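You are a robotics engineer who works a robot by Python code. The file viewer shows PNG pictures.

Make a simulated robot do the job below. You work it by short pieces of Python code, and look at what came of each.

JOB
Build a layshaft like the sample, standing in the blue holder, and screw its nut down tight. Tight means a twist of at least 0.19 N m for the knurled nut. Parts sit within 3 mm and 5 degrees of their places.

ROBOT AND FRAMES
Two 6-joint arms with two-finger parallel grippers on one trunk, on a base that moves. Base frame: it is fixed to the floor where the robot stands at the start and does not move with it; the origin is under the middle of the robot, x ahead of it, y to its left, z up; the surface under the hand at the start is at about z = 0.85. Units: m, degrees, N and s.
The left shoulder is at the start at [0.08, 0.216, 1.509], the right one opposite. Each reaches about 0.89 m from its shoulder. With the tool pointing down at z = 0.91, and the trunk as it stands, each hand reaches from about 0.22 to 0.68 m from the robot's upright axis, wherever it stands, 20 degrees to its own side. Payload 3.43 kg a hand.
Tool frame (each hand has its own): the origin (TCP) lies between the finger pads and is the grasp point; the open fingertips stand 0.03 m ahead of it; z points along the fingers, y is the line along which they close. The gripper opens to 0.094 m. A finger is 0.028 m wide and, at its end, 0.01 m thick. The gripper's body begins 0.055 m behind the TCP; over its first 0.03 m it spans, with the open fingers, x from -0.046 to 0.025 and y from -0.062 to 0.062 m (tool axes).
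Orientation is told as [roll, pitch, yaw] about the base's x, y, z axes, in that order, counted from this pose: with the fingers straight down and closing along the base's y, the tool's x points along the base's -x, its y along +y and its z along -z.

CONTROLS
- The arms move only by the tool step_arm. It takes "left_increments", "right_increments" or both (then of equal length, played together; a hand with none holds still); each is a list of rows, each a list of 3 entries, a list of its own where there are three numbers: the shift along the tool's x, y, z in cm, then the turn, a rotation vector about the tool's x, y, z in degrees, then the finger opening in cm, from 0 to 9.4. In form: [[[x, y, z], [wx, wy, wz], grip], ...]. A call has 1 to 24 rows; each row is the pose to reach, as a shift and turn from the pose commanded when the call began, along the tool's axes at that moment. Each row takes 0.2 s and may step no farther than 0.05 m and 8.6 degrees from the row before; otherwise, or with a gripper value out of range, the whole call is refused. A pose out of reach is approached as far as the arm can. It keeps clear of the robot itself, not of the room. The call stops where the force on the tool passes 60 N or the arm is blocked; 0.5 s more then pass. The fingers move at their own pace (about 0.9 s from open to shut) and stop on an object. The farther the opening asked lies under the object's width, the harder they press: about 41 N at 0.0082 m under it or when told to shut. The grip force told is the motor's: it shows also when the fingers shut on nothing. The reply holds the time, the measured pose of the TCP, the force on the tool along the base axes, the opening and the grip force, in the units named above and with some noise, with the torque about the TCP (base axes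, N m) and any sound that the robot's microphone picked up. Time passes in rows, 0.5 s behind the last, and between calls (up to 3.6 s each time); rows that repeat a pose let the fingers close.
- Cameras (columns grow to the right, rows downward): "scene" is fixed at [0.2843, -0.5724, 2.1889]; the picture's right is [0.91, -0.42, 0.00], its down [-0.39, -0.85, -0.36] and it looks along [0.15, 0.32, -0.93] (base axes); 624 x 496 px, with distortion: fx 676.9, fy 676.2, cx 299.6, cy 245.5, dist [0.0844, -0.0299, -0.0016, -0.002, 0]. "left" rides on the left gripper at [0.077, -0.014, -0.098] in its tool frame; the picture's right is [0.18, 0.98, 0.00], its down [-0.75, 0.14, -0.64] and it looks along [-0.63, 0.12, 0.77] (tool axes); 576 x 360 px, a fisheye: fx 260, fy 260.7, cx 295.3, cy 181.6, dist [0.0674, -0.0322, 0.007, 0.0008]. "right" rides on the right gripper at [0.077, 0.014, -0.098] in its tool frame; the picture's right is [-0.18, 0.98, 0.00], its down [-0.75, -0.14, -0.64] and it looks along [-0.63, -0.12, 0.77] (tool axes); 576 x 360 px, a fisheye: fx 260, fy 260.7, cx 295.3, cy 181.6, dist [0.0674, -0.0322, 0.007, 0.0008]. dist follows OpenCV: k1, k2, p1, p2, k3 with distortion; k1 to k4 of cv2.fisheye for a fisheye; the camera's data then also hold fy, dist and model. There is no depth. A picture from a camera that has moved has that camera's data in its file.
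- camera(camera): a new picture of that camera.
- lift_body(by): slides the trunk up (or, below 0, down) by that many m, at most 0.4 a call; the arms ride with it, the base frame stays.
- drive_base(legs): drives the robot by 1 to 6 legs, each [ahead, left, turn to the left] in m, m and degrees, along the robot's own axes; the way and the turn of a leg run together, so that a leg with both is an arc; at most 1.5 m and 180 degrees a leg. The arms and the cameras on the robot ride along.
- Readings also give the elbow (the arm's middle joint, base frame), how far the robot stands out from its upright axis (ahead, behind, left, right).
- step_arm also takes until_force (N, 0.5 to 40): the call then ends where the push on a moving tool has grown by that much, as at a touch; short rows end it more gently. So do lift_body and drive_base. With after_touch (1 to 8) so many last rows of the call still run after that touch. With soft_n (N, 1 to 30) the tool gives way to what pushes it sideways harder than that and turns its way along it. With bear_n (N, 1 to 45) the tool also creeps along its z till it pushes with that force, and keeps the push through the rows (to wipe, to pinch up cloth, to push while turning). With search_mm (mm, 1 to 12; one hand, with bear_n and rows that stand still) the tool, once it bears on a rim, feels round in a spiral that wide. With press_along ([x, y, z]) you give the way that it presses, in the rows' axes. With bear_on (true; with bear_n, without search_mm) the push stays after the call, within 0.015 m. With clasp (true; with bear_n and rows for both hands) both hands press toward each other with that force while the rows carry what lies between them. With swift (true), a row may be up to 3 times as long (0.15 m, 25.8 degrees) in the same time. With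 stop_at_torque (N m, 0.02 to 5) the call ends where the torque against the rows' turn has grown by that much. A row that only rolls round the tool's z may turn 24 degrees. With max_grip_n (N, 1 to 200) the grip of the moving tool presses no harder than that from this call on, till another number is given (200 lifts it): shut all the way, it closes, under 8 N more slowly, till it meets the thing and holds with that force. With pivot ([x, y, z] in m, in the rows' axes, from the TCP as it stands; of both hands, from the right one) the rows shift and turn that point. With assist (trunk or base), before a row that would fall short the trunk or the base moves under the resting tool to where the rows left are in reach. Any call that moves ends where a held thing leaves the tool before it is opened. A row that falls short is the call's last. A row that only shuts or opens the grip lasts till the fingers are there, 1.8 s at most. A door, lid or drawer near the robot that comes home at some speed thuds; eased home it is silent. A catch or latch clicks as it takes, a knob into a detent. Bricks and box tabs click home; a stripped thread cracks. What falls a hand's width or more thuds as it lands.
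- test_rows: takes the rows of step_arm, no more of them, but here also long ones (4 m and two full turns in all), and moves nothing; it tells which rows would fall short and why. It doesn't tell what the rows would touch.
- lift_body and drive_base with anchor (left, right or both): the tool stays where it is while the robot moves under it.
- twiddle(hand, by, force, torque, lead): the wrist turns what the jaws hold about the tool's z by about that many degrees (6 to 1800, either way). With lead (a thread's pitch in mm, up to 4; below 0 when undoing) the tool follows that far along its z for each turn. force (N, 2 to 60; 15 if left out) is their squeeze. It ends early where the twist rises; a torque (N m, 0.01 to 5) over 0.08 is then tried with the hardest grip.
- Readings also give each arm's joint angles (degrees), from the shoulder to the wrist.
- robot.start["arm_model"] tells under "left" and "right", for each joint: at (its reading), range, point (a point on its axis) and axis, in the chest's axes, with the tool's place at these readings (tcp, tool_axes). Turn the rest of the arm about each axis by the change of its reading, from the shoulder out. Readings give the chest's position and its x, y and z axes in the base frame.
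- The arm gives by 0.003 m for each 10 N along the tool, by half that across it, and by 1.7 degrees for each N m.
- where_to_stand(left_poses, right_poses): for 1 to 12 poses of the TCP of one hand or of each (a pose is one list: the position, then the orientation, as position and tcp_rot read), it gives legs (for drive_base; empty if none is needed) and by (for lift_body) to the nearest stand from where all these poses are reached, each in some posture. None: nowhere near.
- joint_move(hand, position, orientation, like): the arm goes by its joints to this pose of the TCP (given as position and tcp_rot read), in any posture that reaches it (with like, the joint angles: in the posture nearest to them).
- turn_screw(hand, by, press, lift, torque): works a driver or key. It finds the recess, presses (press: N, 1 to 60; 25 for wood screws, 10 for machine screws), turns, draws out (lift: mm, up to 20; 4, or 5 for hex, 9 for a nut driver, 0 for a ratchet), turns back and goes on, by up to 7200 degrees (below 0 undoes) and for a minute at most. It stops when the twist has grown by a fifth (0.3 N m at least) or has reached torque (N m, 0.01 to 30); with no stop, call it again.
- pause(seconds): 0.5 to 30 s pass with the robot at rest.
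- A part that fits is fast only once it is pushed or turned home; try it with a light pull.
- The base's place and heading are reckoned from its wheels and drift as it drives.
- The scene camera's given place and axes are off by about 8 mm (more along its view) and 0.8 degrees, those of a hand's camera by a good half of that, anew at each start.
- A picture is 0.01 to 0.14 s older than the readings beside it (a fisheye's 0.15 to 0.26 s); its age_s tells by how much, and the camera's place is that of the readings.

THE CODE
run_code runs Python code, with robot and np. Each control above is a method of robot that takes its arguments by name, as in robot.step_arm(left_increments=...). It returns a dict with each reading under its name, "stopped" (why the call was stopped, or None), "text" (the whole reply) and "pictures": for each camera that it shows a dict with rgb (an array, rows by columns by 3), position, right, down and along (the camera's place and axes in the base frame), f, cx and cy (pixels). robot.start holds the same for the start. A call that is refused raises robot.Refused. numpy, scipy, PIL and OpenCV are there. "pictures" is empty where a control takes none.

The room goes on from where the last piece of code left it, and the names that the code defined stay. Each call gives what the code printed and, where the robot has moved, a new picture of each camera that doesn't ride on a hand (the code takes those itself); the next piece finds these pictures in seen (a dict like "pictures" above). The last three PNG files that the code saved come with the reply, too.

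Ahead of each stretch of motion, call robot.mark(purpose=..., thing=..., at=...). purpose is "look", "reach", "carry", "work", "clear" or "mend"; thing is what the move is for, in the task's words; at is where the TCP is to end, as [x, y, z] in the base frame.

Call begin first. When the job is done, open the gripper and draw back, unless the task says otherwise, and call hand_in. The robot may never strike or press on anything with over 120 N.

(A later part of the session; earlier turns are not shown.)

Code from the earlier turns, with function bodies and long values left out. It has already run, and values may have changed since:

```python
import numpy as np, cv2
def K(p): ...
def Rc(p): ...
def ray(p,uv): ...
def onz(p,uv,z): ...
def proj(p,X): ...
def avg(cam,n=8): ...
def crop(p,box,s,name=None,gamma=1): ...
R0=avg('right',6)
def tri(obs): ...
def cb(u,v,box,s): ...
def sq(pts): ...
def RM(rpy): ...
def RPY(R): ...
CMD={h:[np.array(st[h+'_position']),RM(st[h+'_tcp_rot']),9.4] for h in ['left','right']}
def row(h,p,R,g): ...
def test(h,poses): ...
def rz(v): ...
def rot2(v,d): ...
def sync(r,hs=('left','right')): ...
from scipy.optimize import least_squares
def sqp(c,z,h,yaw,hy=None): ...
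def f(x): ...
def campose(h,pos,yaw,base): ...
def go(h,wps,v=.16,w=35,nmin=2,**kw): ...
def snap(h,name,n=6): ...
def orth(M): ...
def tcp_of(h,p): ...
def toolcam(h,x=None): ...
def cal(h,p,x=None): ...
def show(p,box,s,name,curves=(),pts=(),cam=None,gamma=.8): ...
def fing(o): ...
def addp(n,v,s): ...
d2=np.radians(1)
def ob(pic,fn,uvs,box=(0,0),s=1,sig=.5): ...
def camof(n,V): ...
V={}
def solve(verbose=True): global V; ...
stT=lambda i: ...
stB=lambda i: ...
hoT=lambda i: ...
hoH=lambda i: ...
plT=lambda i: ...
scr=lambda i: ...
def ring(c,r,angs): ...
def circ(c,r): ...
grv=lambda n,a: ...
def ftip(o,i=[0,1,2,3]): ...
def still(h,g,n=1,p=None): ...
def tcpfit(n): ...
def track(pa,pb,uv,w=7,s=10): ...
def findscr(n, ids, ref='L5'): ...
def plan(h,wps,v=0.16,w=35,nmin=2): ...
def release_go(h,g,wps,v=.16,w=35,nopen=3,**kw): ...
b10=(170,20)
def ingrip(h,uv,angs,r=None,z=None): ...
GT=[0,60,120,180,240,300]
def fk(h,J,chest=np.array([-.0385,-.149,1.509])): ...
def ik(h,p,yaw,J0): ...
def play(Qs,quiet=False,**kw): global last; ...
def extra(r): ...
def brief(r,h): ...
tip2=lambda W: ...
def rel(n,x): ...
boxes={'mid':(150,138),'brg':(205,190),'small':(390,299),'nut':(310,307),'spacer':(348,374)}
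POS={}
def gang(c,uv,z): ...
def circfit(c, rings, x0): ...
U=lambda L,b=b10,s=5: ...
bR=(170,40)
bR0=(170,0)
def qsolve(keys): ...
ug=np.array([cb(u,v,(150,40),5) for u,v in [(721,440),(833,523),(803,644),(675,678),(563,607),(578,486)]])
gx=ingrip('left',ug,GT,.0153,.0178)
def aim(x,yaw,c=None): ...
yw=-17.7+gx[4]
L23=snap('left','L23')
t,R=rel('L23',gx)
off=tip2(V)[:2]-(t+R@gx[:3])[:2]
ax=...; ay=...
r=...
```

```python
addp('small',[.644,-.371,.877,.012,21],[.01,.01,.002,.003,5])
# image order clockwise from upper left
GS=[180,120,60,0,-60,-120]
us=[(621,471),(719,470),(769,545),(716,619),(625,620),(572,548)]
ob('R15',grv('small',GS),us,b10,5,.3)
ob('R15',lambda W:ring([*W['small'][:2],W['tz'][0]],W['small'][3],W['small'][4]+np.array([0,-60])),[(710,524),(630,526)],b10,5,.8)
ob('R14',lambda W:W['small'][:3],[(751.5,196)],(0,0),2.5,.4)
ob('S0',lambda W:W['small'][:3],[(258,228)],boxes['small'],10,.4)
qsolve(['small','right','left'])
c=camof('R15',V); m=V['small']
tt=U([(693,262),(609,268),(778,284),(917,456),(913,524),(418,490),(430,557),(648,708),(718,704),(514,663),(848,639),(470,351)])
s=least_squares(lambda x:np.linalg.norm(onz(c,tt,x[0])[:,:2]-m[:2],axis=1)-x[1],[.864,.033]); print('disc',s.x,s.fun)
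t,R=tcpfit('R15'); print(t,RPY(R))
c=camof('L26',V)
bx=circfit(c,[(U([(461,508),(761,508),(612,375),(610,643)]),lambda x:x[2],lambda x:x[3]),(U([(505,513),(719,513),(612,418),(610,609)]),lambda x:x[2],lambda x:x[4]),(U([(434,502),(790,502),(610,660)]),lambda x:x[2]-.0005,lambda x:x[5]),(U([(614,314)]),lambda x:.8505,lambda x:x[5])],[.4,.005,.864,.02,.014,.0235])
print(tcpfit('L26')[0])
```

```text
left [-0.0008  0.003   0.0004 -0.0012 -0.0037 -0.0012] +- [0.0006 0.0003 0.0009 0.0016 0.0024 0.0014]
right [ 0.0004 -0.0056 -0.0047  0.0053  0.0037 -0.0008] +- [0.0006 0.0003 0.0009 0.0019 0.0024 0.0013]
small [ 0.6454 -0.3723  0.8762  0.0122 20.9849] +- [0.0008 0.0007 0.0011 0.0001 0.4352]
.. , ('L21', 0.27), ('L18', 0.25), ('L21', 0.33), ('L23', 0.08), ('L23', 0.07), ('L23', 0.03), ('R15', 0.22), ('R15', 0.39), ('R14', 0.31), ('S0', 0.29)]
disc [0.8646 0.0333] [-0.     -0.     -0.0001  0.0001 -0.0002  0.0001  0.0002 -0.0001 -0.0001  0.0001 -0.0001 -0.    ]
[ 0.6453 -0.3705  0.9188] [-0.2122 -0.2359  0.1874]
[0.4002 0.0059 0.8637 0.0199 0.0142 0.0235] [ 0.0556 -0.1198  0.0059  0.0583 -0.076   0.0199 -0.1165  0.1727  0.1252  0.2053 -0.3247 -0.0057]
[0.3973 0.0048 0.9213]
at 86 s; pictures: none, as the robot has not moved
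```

```python
CMD['right'][0]=np.array([.6448,-.3703,.9188]); CMD['right'][1]=RM([-.1,-.1,.1])
CMD['left'][0]=np.array([.3974,.0046,.9214]); CMD['left'][1]=RM([.15,.05,-17.7])
robot.mark(purpose='reach',thing='small gear',at=[.6454,-.3723,.896])
r=go('right',[(.6454,-.3723,.905,0,5.6),(.6454,-.3723,.8962,0,5.2)],v=.04)
if not r['bad'] and abs(r['right_contact_force'][2])<4:
    r=play({'right':still('right',0,3)})
    robot.mark(purpose='reach',thing='bearing',at=[.4002,.0059,.8835])
    r=go('left',[(.4002,.0059,.90,-17.7,6.2),(.4002,.0059,.8835,-17.7,6.2)],v=.05)
    if abs(r['left_contact_force'][2])<4: r=play({'left':still('left',0,3)})
R16=snap('right','R16'); L27=snap('left','L27')
crop(R16,(170,40,450,270),5,'b.png',.8); crop(L27,(150,40,430,270),5,'a.png',.9)
```

```text
right t 87.9 pos [0.6449, -0.3714, 0.8967] rot [-0.2, -0.1, 0.0] F [-0.5, 0.1, -0.7] T [0.0, -0.01, -0.01] open 0.0529 grip 0.1 J [0.8, 47.6, 0.0, 35.5, -0.2, -82.9, -0.8] chest z 1.3936
   cmd [ 0.6454 -0.3723  0.8962] [0. 0. 0.]
right t 89.1 pos [0.6451, -0.3716, 0.8971] rot [-0.2, -0.1, 0.0] F [0.7, -0.4, 1.1] T [-0.03, -0.05, 0.04] open 0.0375 grip 41.0 J [0.9, 47.7, 0.0, 35.2, -0.2, -82.8, -0.9] chest z 1.3936
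   cmd [ 0.6454 -0.3723  0.8962] [0. 0. 0.]
left t 90.8 pos [0.3989, 0.0056, 0.8819] rot [0.2, 0.1, -17.7] F [0.5, -0.6, 0.4] T [-0.01, -0.02, -0.01] open 0.0616 grip 0.1 J [-9.9, 2.0, 0.0, 104.2, -0.2, -106.2, -8.1] chest z 1.3936
   cmd [0.4002 0.0059 0.8835] [  0.    0.  -17.7]
left t 91.9 pos [0.3994, 0.0059, 0.8824] rot [-0.2, 0.1, -17.8] F [-0.4, 0.1, 0.6] T [0.03, -0.02, 0.01] open 0.0455 grip 41.2 J [-9.6, 2.2, 0.0, 104.2, 0.2, -106.4, -8.2] chest z 1.3936
   cmd [0.4002 0.0059 0.8835] [  0.    0.  -17.7]
R16 cam in cmd tool [ 0.0782  0.0139 -0.0996] [-0.6328 -0.1183  0.7652] [-0.1814  0.9834  0.002 ]  in read tool [ 0.0776  0.0132 -0.0989]
L27 cam in cmd tool [ 0.0773 -0.0143 -0.0967] [-0.6302  0.1148  0.7679] [0.1833 0.983  0.0034]  in read tool [ 0.0767 -0.0145 -0.0976]
at 92 s; pictures: scene, b.png, a.png
```

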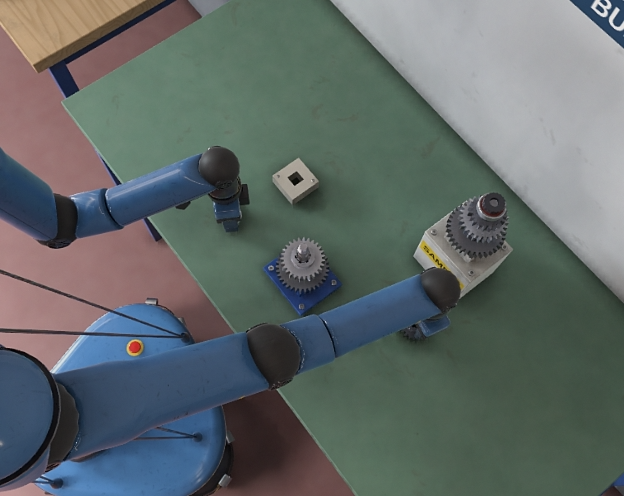

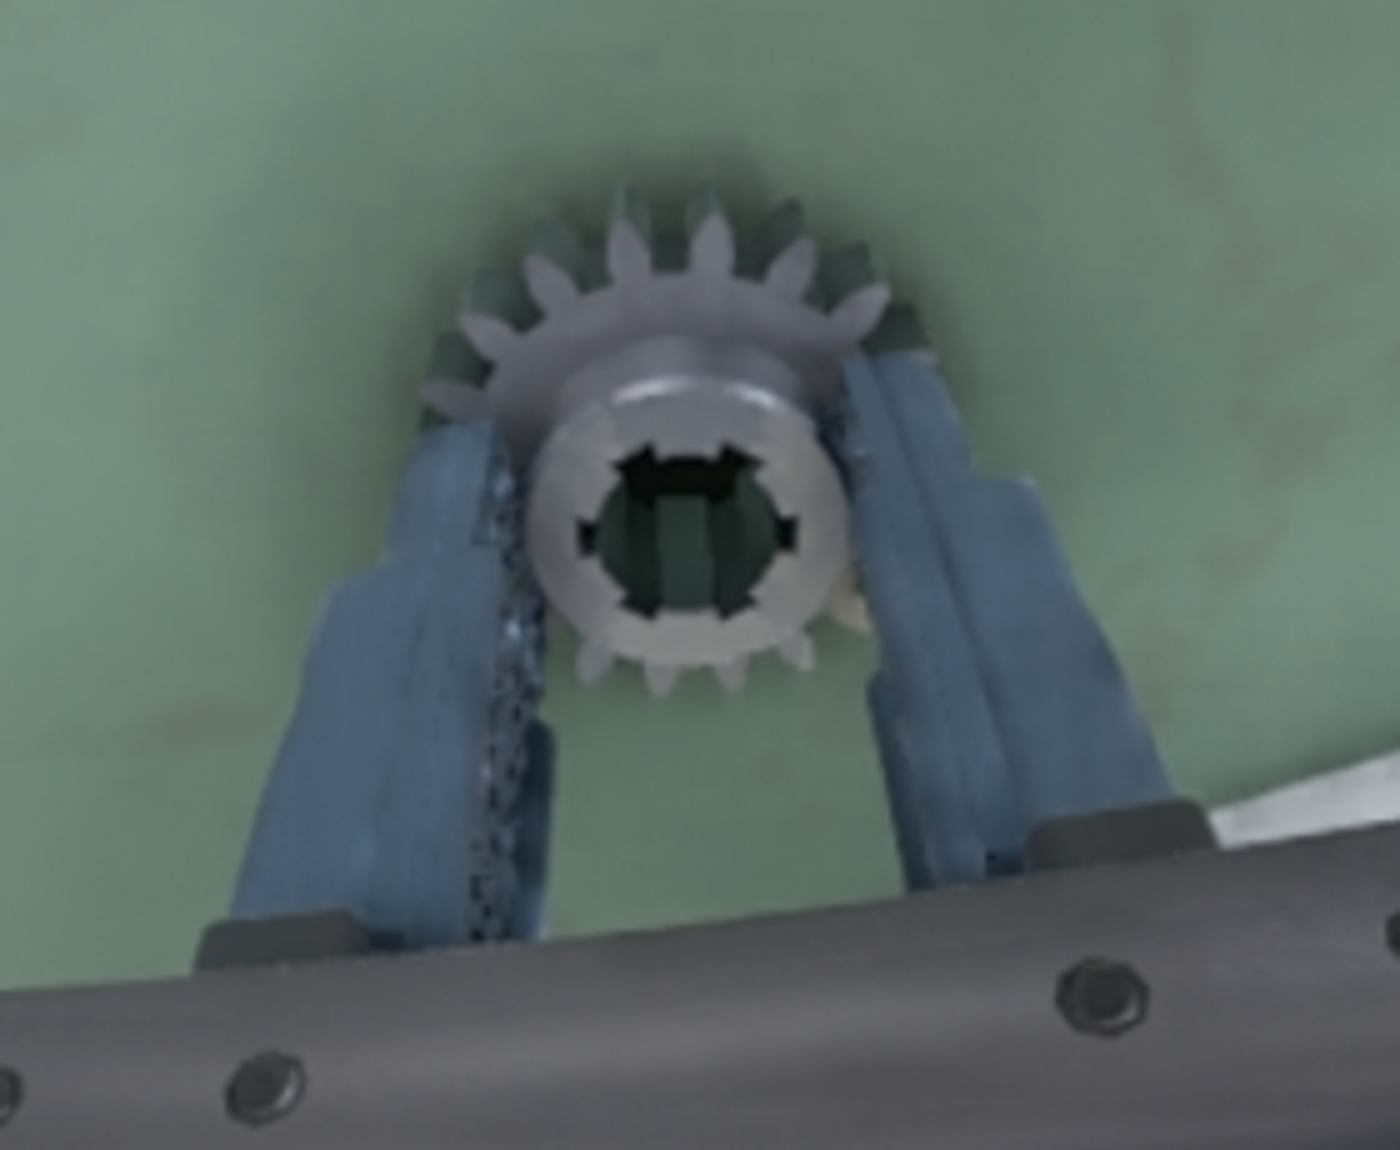

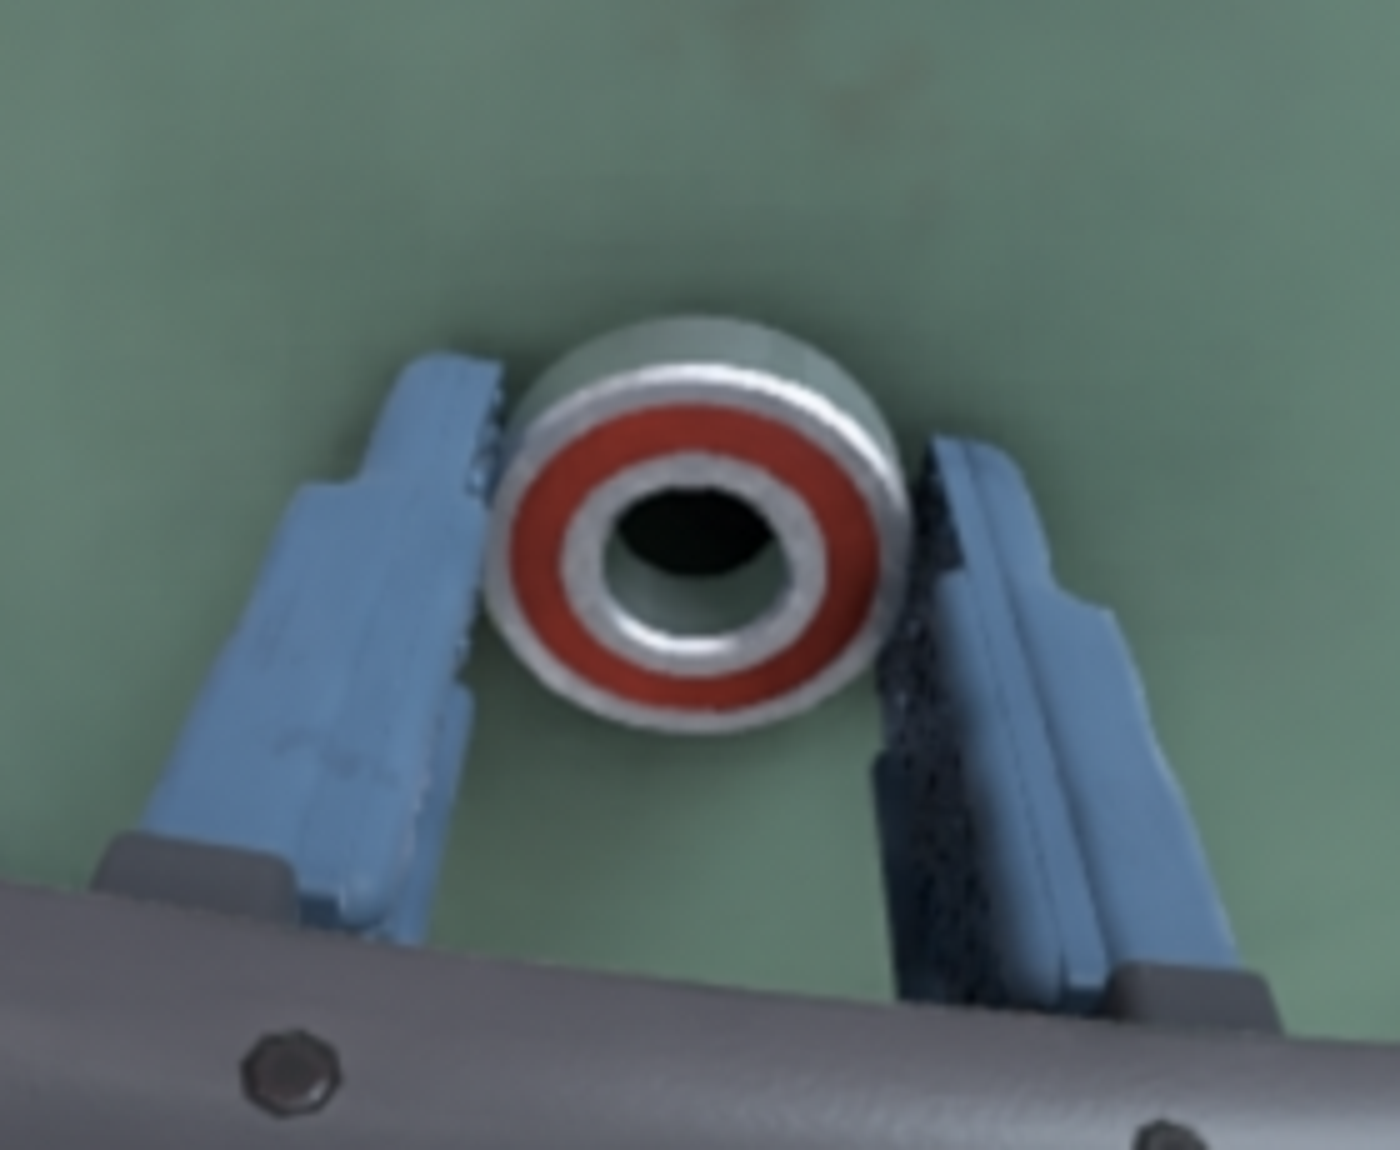

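```python
us2=np.array([cb(u,v,bR,5) for u,v in [(632,455),(745,454),(799,533),(738,611),(637,612),(577,538)]])
sg=ingrip('right',us2,[-20,40,100,160,220,280],.0122,.021)
bb=circfit(toolcam('left'),[(U([(510,552),(880,552),(697,401),(695,713)],(150,40)),lambda x:x[2],lambda x:.0199),(U([(561,561),(828,561),(696,452),(694,676)],(150,40)),lambda x:x[2],lambda x:.0142)],[0,0,.0185])
yw=42.3+(sg[4]-20); ax,ay=aim(sg,yw); print(yw,ax,ay)
robot.mark(purpose='carry',thing='small gear',at=[ax,ay,1.032])
r=robot.lift_body(by=.116); last=r; extra(r); print(r['trunk travel left (down, up)'])
for h in CMD: CMD[h][0]=CMD[h][0]+[0,0,.116]; brief(r,h)
def testq(h,wps):
    return robot.test_rows(**{h+'_increments':[row(h,p[:3],RM([0,0,p[3]] if np.isscalar(p[3]) else p[3]),p[4]) for p in wps]})['text']
W_=[(.62,-.335,1.05,(0,-.5,5),0),(.535,-.24,1.09,(0,-1.5,17),0),(ax,ay-.002,1.09,(0,-1.5,yw),0),(ax-.001,ay-.0004,1.088,(0,-1.3,yw),0)]
print(testq('right',W_+[(ax,ay,1.079,yw,0),(ax,ay,1.025,yw,0)]))
```

```text
in tool [ 0.0002 -0.      0.0211  0.0121 -0.8686] 0.5214492589997803
[-0.0005 -0.0001  0.0177] [-0.1715 -0.1274  0.0861 -0.0376  0.0569  0.0119  0.0911  0.184 ]
21.431389645602177 0.4820768235023673 -0.18279326487099906
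[-0.84, 0.0]
left t 93.9 pos [0.4006, 0.005, 0.9946] rot [-0.3, 0.1, -17.8] F [0.2, 0.6, -0.8] T [0.01, 0.01, -0.01] open 0.0455 grip 40.6 J [-9.7, 2.1, 0.0, 104.0, 0.2, -106.1, -8.1] chest z 1.5092
   cmd [0.4002 0.0059 0.9995] [  0.    0.  -17.7]
right t 93.9 pos [0.6454, -0.3726, 1.0093] rot [-0.1, 0.1, 0.1] F [0.6, -0.5, -3.9] T [-0.01, 0.02, 0.01] open 0.0375 grip 40.9 J [0.8, 47.5, 0.0, 35.4, -0.1, -82.8, -0.8] chest z 1.5092
   cmd [ 0.6454 -0.3723  1.0122] [0. 0. 0.]
every row is in reach
at 94 s; pictures: scene
```

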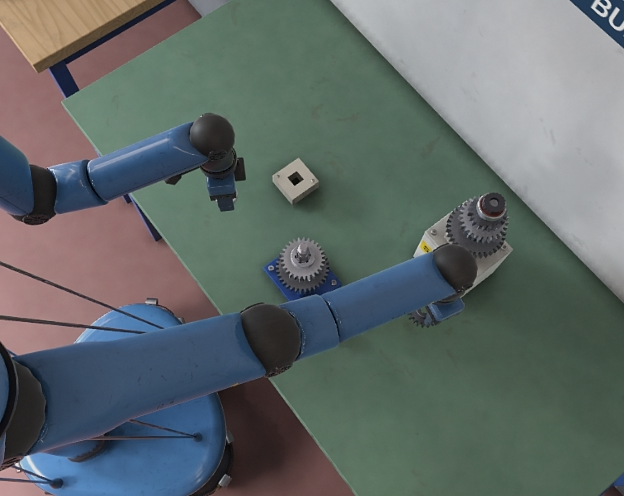

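```python
CMD['right'][0][2]-=.0027; CMD['left'][0][2]-=.004
W_=[(.62,-.335,1.05,(0,-.5,5),0),(.535,-.24,1.091,(0,-2,17),0),(ax+.001,ay-.003,1.091,(0,-2,yw),0),(ax-.0013,ay-.0005,1.089,(0,-1.7,yw),0)]
t_=testq('right',W_+[(ax,ay,1.078,yw,0)]); print(t_)
if 'every row' in t_:
    r=go('right',W_,v=.11)
    R17=snap('right','R17'); crop(R17,(170,0,450,270),5,'b.png',.8)
    L28=snap('left','L28'); crop(L28,(0,0,576,360),2.5,'l.png',.85)
    u,pr=findscr('R17',[0,1]); print(u,pr)
```

```text
every row is in reach
right t 97.0 pos [0.4782, -0.1817, 1.0908] rot [-0.2, -2.0, 21.3] F [0.4, 0.1, -3.9] T [-0.02, 0.03, -0.02] open 0.0375 grip 41.2 J [-22.6, 21.5, 0.0, 95.3, -0.3, -114.9, 1.2] chest z 1.5092
   cmd [ 0.4808 -0.1833  1.089 ] [ 0.     -1.7    21.4314]
R17 cam in cmd tool [ 0.079   0.017  -0.0992] [-0.6342 -0.1222  0.7634] [-0.185   0.9827  0.0036]  in read tool [ 0.0768  0.0141 -0.0978]
L28 cam in cmd tool [ 0.0776 -0.0153 -0.0982] [-0.6306  0.1154  0.7675] [0.1844 0.9829 0.0037]  in read tool [ 0.0778 -0.0149 -0.0987]
[[257.0625  22.3166]
 [345.7925  20.8284]] [[254.545   24.0814]
 [343.4344  22.2815]]
at 97 s; pictures: scene, b.png, l.png
```

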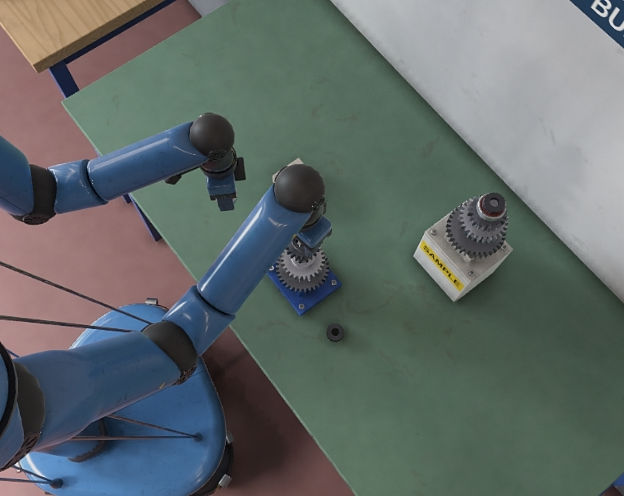

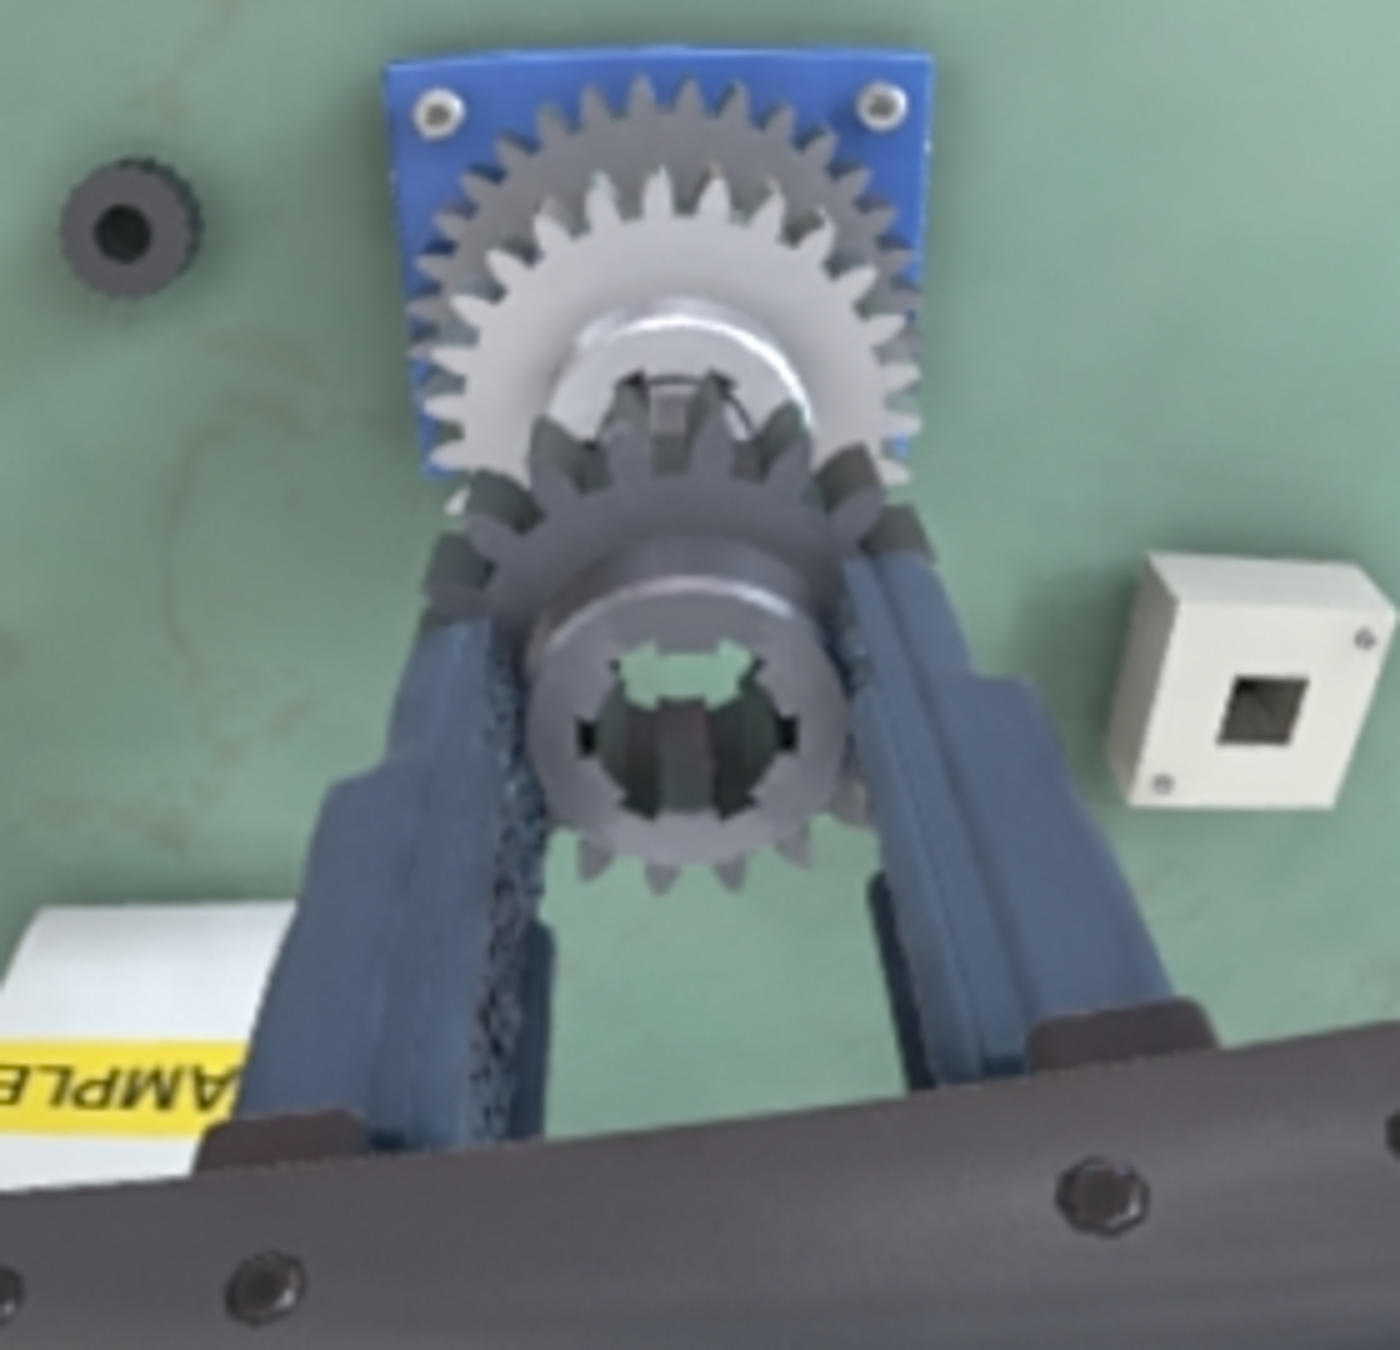

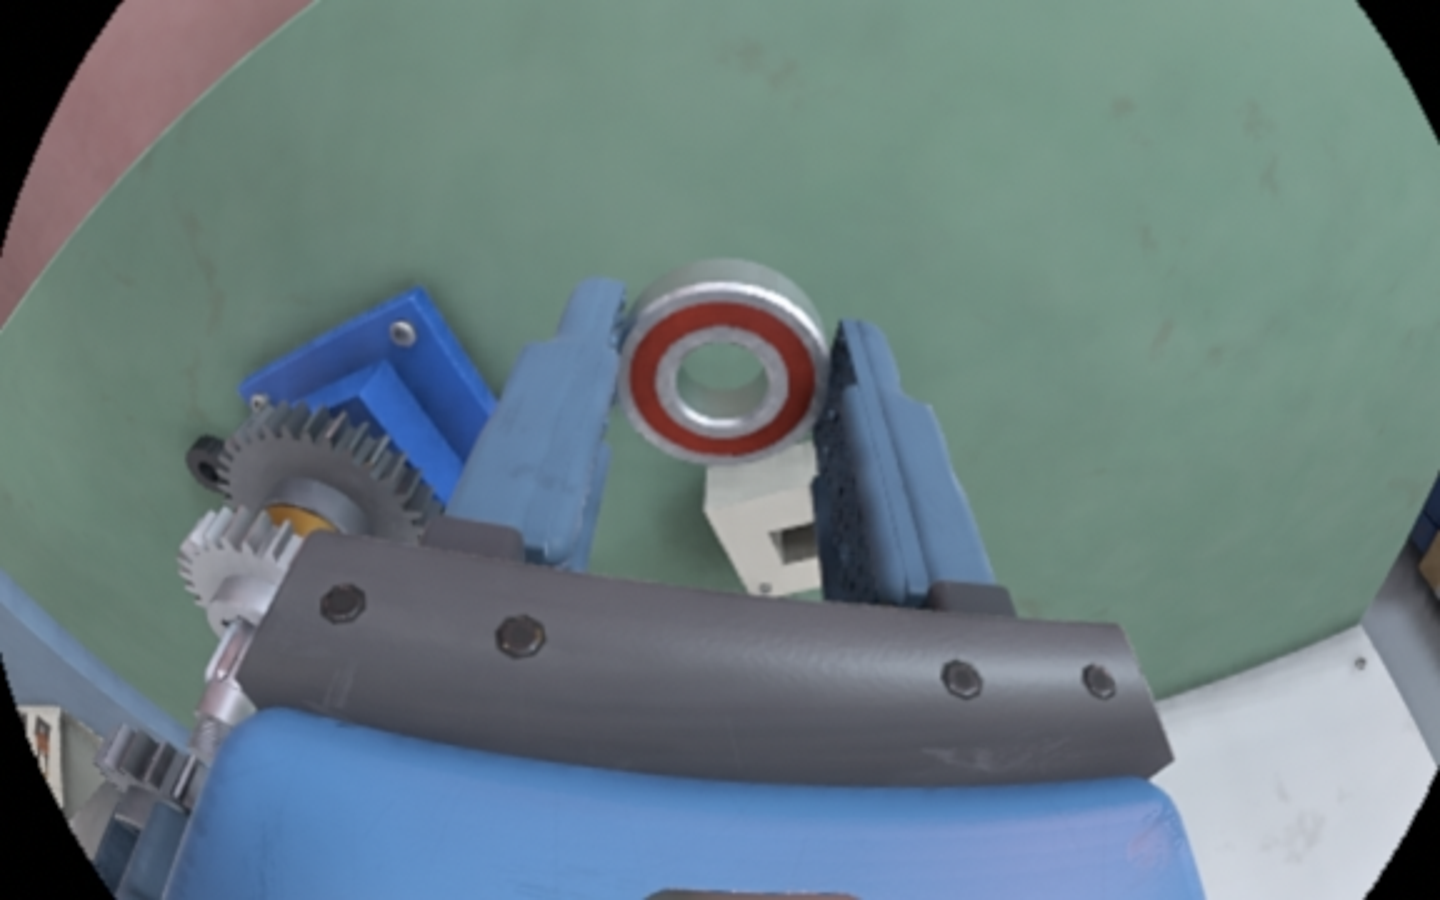

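```python
ob('R17',scr([0,1]),u,sig=.25); ob('R17',lambda W:W['nut'],[(123,235)],bR0,5,.3); ob('R17',stT([0,2,3]),[(1180,603),(1333,807),(1128,807)],bR0,5,.5); ob('R17',stB([0]),[(1148,551)],bR0,5,.5)
addp('R17',np.zeros(6),[.0012]*3+[.2*d2]*3)
qsolve(['tip2'])
sb=np.r_[sg[:2],.0475]
t,R=rel('R17',sb)
off=tip2(V)[:2]-(t+R@sb)[:2]; print(off)
```

```text
tip2 [ 0.4818 -0.1828  1.035 ] +- [0.0006 0.0003 0.01  ]
.. ), ('L23', 0.06), ('L23', 0.03), ('R15', 0.22), ('R15', 0.38), ('R14', 0.31), ('S0', 0.29), ('R17', 0.1), ('R17', 0.19), ('R17', 0.17), ('R17', 0.31)]
R17 tcp [ 0.4798 -0.1833  1.0916] [-0.4075 -2.0456 21.2931] tip in tool [-0.      0.0001  0.0559] part world [ 0.4814 -0.1831  1.0441] tip [ 0.4818 -0.1828  1.0358] holder [ 0.4816 -0.1831]
[0.0004 0.0002]
at 97 s; pictures: none, as the robot has not moved
```

```python
CMD['right'][0]=np.array([.4802,-.1832,1.091]); CMD['right'][1]=RM([-.2,-1.85,21.35])
ax,ay=.4818,-.1828
r=go('right',[(ax-.0008,ay-.0003,1.084,(0,-.9,yw),0),(ax,ay,1.077,yw,0),(ax,ay,1.026,yw,0)],v=.017,until_force=9)
R18=snap('right','R18'); crop(R18,(170,0,450,270),5,'b.png',.8)
L29=snap('left','L29'); crop(L29,(20,140,200,360),5,'l.png',.85)
```

```text
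>> stopped in row 20 (right hand): the force on the tool changed by as much as was asked; the commanded pose now lies on the row's line, as far along as the tool got
right t 101.5 pos [0.4837, -0.1817, 1.0323] rot [0.0, -0.1, 21.3] F [0.8, 1.1, -2.0] T [0.03, 0.0, 0.02] open 0.0375 grip 41.8 J [-22.2, 20.5, 0.0, 86.2, 0.0, -106.5, 1.0] chest z 1.5091
   cmd [ 0.4818 -0.1828  1.0323] [ 0.      0.     21.4314]
R18 cam in cmd tool [ 0.0763  0.0155 -0.0993] [-0.6318 -0.1193  0.7659] [-0.1863  0.9825 -0.0005]  in read tool [ 0.0784  0.0149 -0.0994]
L29 cam in cmd tool [ 0.0776 -0.0152 -0.0981] [-0.6303  0.1152  0.7677] [0.1844 0.9829 0.0038]  in read tool [ 0.0777 -0.0149 -0.0987]
at 102 s; pictures: scene, b.png, l.png
```

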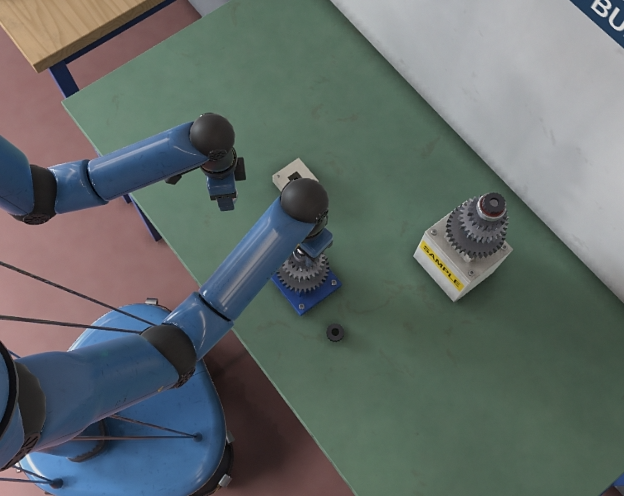

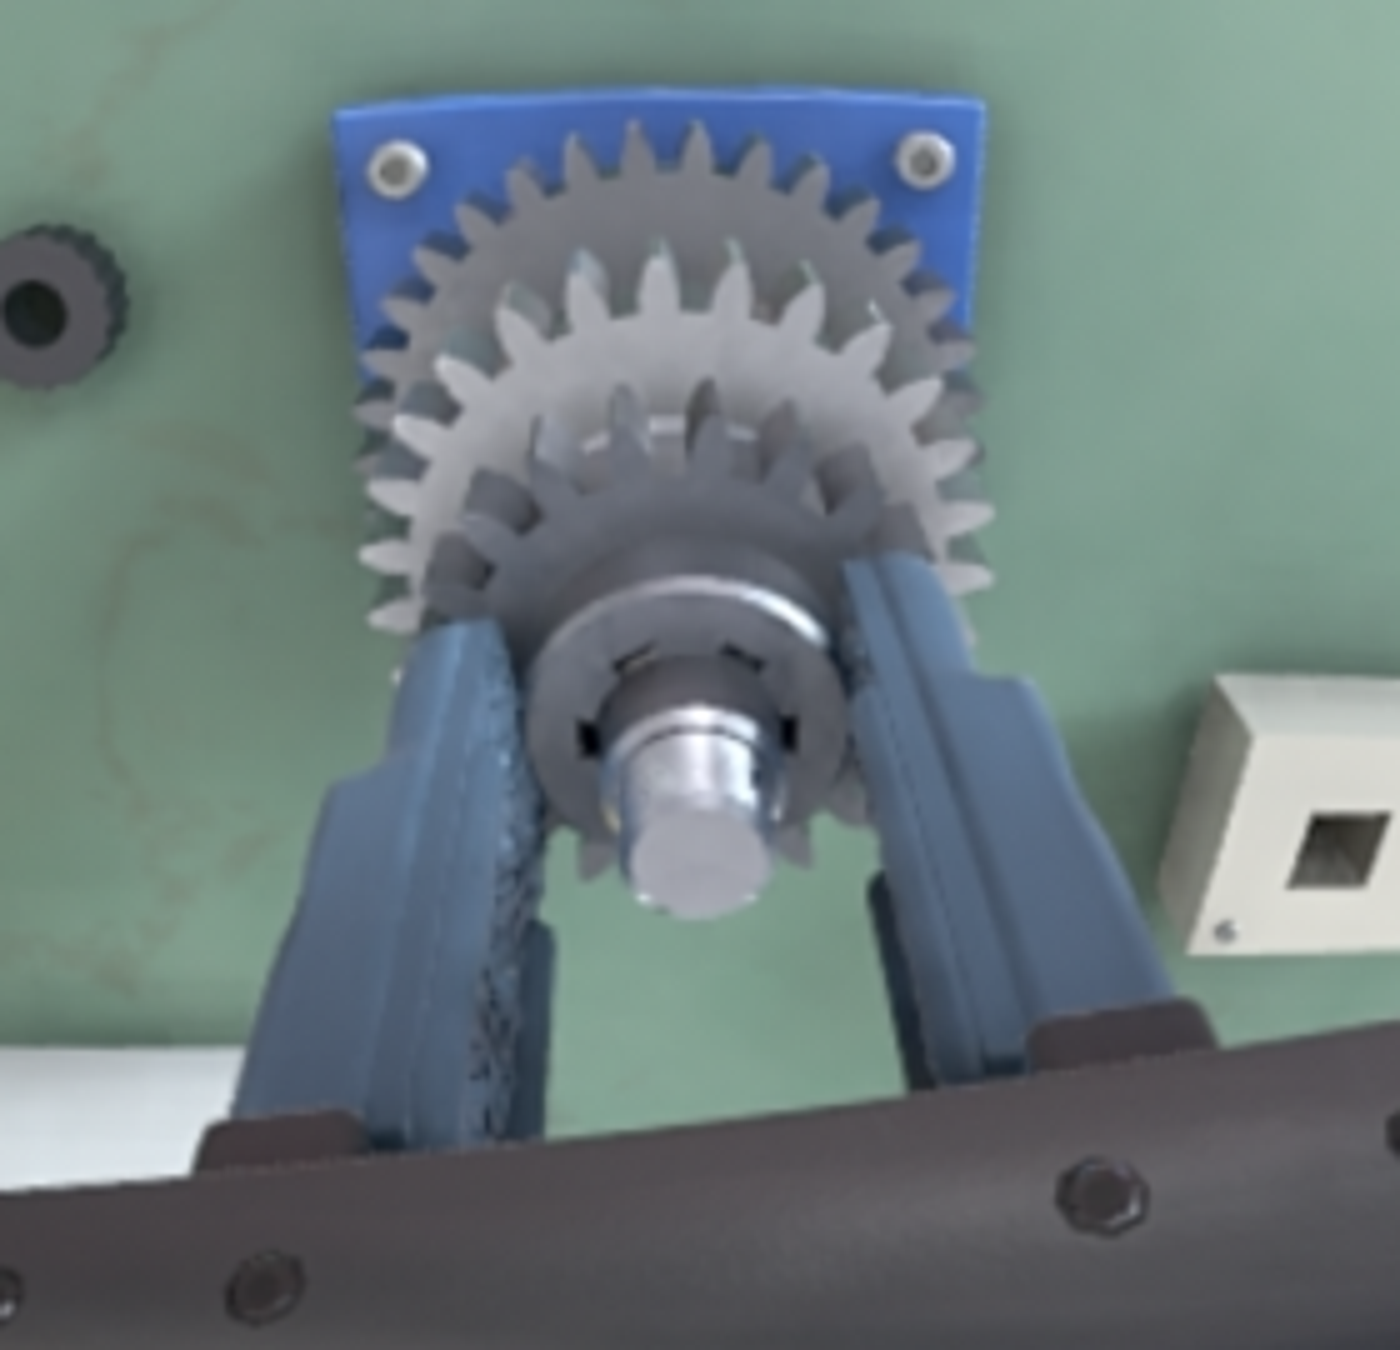

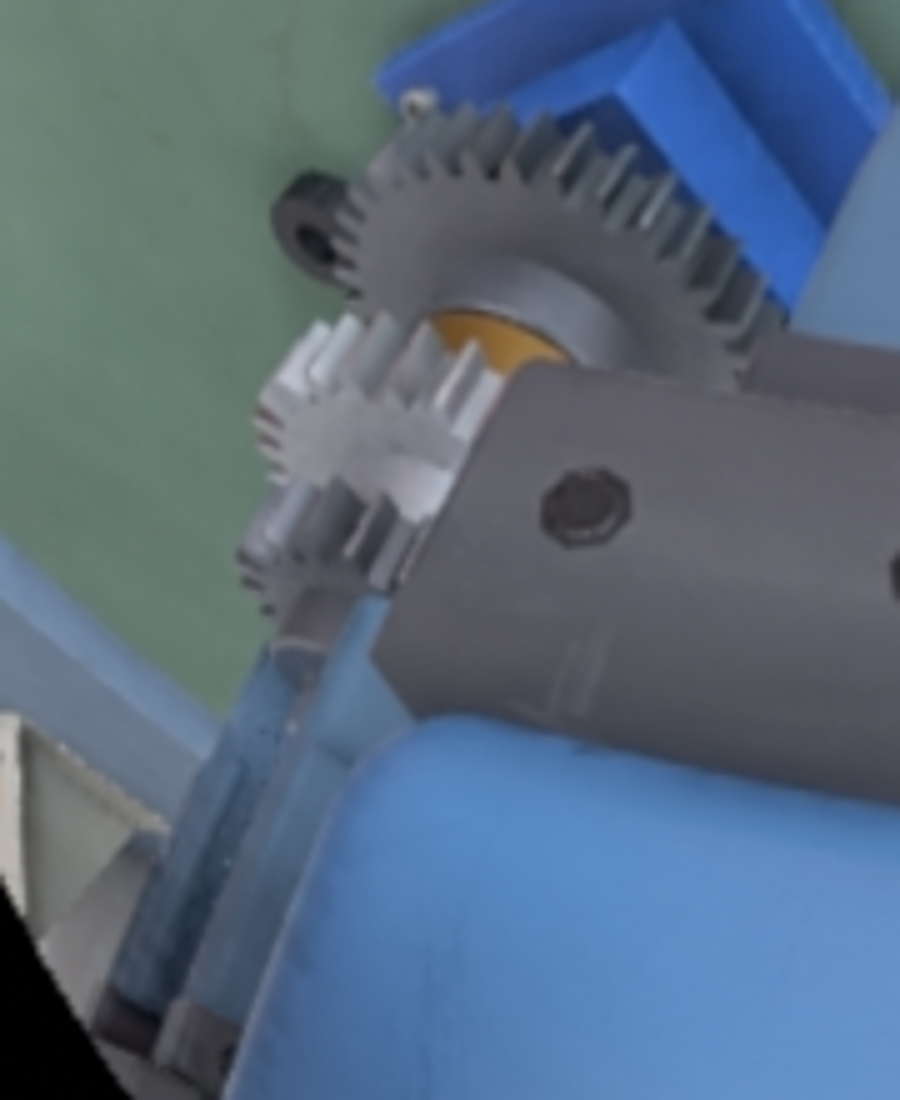

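```python
ob('R18',scr([0,1]),[(396,171),(925,160)],bR0,5,.25); ob('R18',tip2,[(699,865)],bR0,5,.3); ob('R18',lambda W:W['nut'],[(34,314)],bR0,5,.3)
qsolve(['tip2','nut']); rel('R18',sg)
for pos,yaw in [((.49,-.40,1.0),21),((.49,-.40,.97),21),((.47,-.40,.98),21),((.49,-.41,.98),10),((.47,-.41,.98),10)]:
    print(pos,yaw,proj(campose('right',pos,yaw,R0),[[.482,-.183,z] for z in (.89,.96,1.01,1.035)]).round().tolist())
```

```text
tip2 [ 0.4817 -0.1827  1.035 ] +- [0.0006 0.0003 0.01  ]
nut [ 0.4906 -0.3201  0.8626] +- [0.0007 0.0006 0.0013]
.. ), ('R15', 0.39), ('R14', 0.32), ('S0', 0.29), ('R17', 0.1), ('R17', 0.19), ('R17', 0.17), ('R17', 0.31), ('R18', 0.06), ('R18', 0.09), ('R18', 0.07)]
R18 tcp [ 0.4824 -0.1828  1.0332] [ 0.0968 -0.061  21.2628] tip in tool [ 0.0006  0.0003 -0.0029] part world [ 0.4822 -0.1828  1.0121] tip [ 0.4817 -0.1827  1.0361] holder [ 0.4814 -0.183 ]
(0.49, -0.4, 1.0) 21 [[495.0, 135.0], [534.0, 177.0], [566.0, 216.0], [583.0, 240.0]]
(0.49, -0.4, 0.97) 21 [[511.0, 151.0], [553.0, 199.0], [586.0, 245.0], [602.0, 271.0]]
(0.47, -0.4, 0.98) 21 [[496.0, 161.0], [533.0, 208.0], [563.0, 252.0], [578.0, 277.0]]
(0.49, -0.41, 0.98) 10 [[529.0, 111.0], [577.0, 152.0], [616.0, 194.0], [637.0, 219.0]]
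(0.47, -0.41, 0.98) 10 [[522.0, 129.0], [566.0, 172.0], [602.0, 214.0], [620.0, 239.0]]
at 102 s; pictures: none, as the robot has not moved
```

```python
robot.mark(purpose='clear',thing='small gear',at=[.458,-.395,1.01])
r=release_go('right',5.4,[(.4818,-.183,1.066,yw,5.4),(.482,-.20,1.076,yw,5.4),(.482,-.255,1.071,yw,5.4),(.458,-.395,1.01,yw,5.4)],v=.13)
if not r['bad']:
    bx_,by_=aim(bb,-17.7)
    robot.mark(purpose='carry',thing='bearing',at=[bx_,by_,1.043])
    W_=[(.43,-.05,1.04,-17.7,0),(.469,-.13,1.075,-17.7,0),(bx_,by_,1.076,-17.7,0)]
    t_=testq('left',W_); print(t_)
    if 'every row' in t_:
        r=go('left',W_,v=.11)
        L30=snap('left','L30'); crop(L30,(150,0,430,270),5,'a.png',.9)
        R19=snap('right','R19'); crop(R19,(400,90,576,330),5,'b.png',.85)
```

```text
right t 105.3 pos [0.4579, -0.3953, 1.0103] rot [0.1, -0.1, 21.4] F [0.5, -0.4, 0.6] T [0.02, -0.02, 0.01] open 0.0544 grip 0.1 J [4.6, 10.5, 0.0, 96.4, 0.2, -106.8, -25.8] chest z 1.5086
   cmd [ 0.458 -0.395  1.01 ] [ 0.      0.     21.4314]
every row is in reach
left t 108.2 pos [0.4812, -0.1825, 1.0752] rot [-0.3, 0.1, -17.8] F [0.2, 0.0, -1.3] T [0.01, 0.01, 0.0] open 0.0455 grip 41.2 J [-29.6, 26.8, 0.0, 84.1, 0.3, -110.8, 11.8] chest z 1.5086
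   cmd [ 0.4812 -0.1824  1.076 ] [  0.    0.  -17.7]
L30 cam in cmd tool [ 0.077  -0.0148 -0.0971] [-0.6304  0.1132  0.7679] [0.1828 0.9832 0.0051]  in read tool [ 0.0771 -0.0153 -0.0977]
R19 cam in cmd tool [ 0.0783  0.0147 -0.099 ] [-0.6333 -0.1167  0.7651] [-0.1833  0.983  -0.0019]  in read tool [ 0.0783  0.0149 -0.0985]
at 108 s; pictures: scene, a.png, b.png
```

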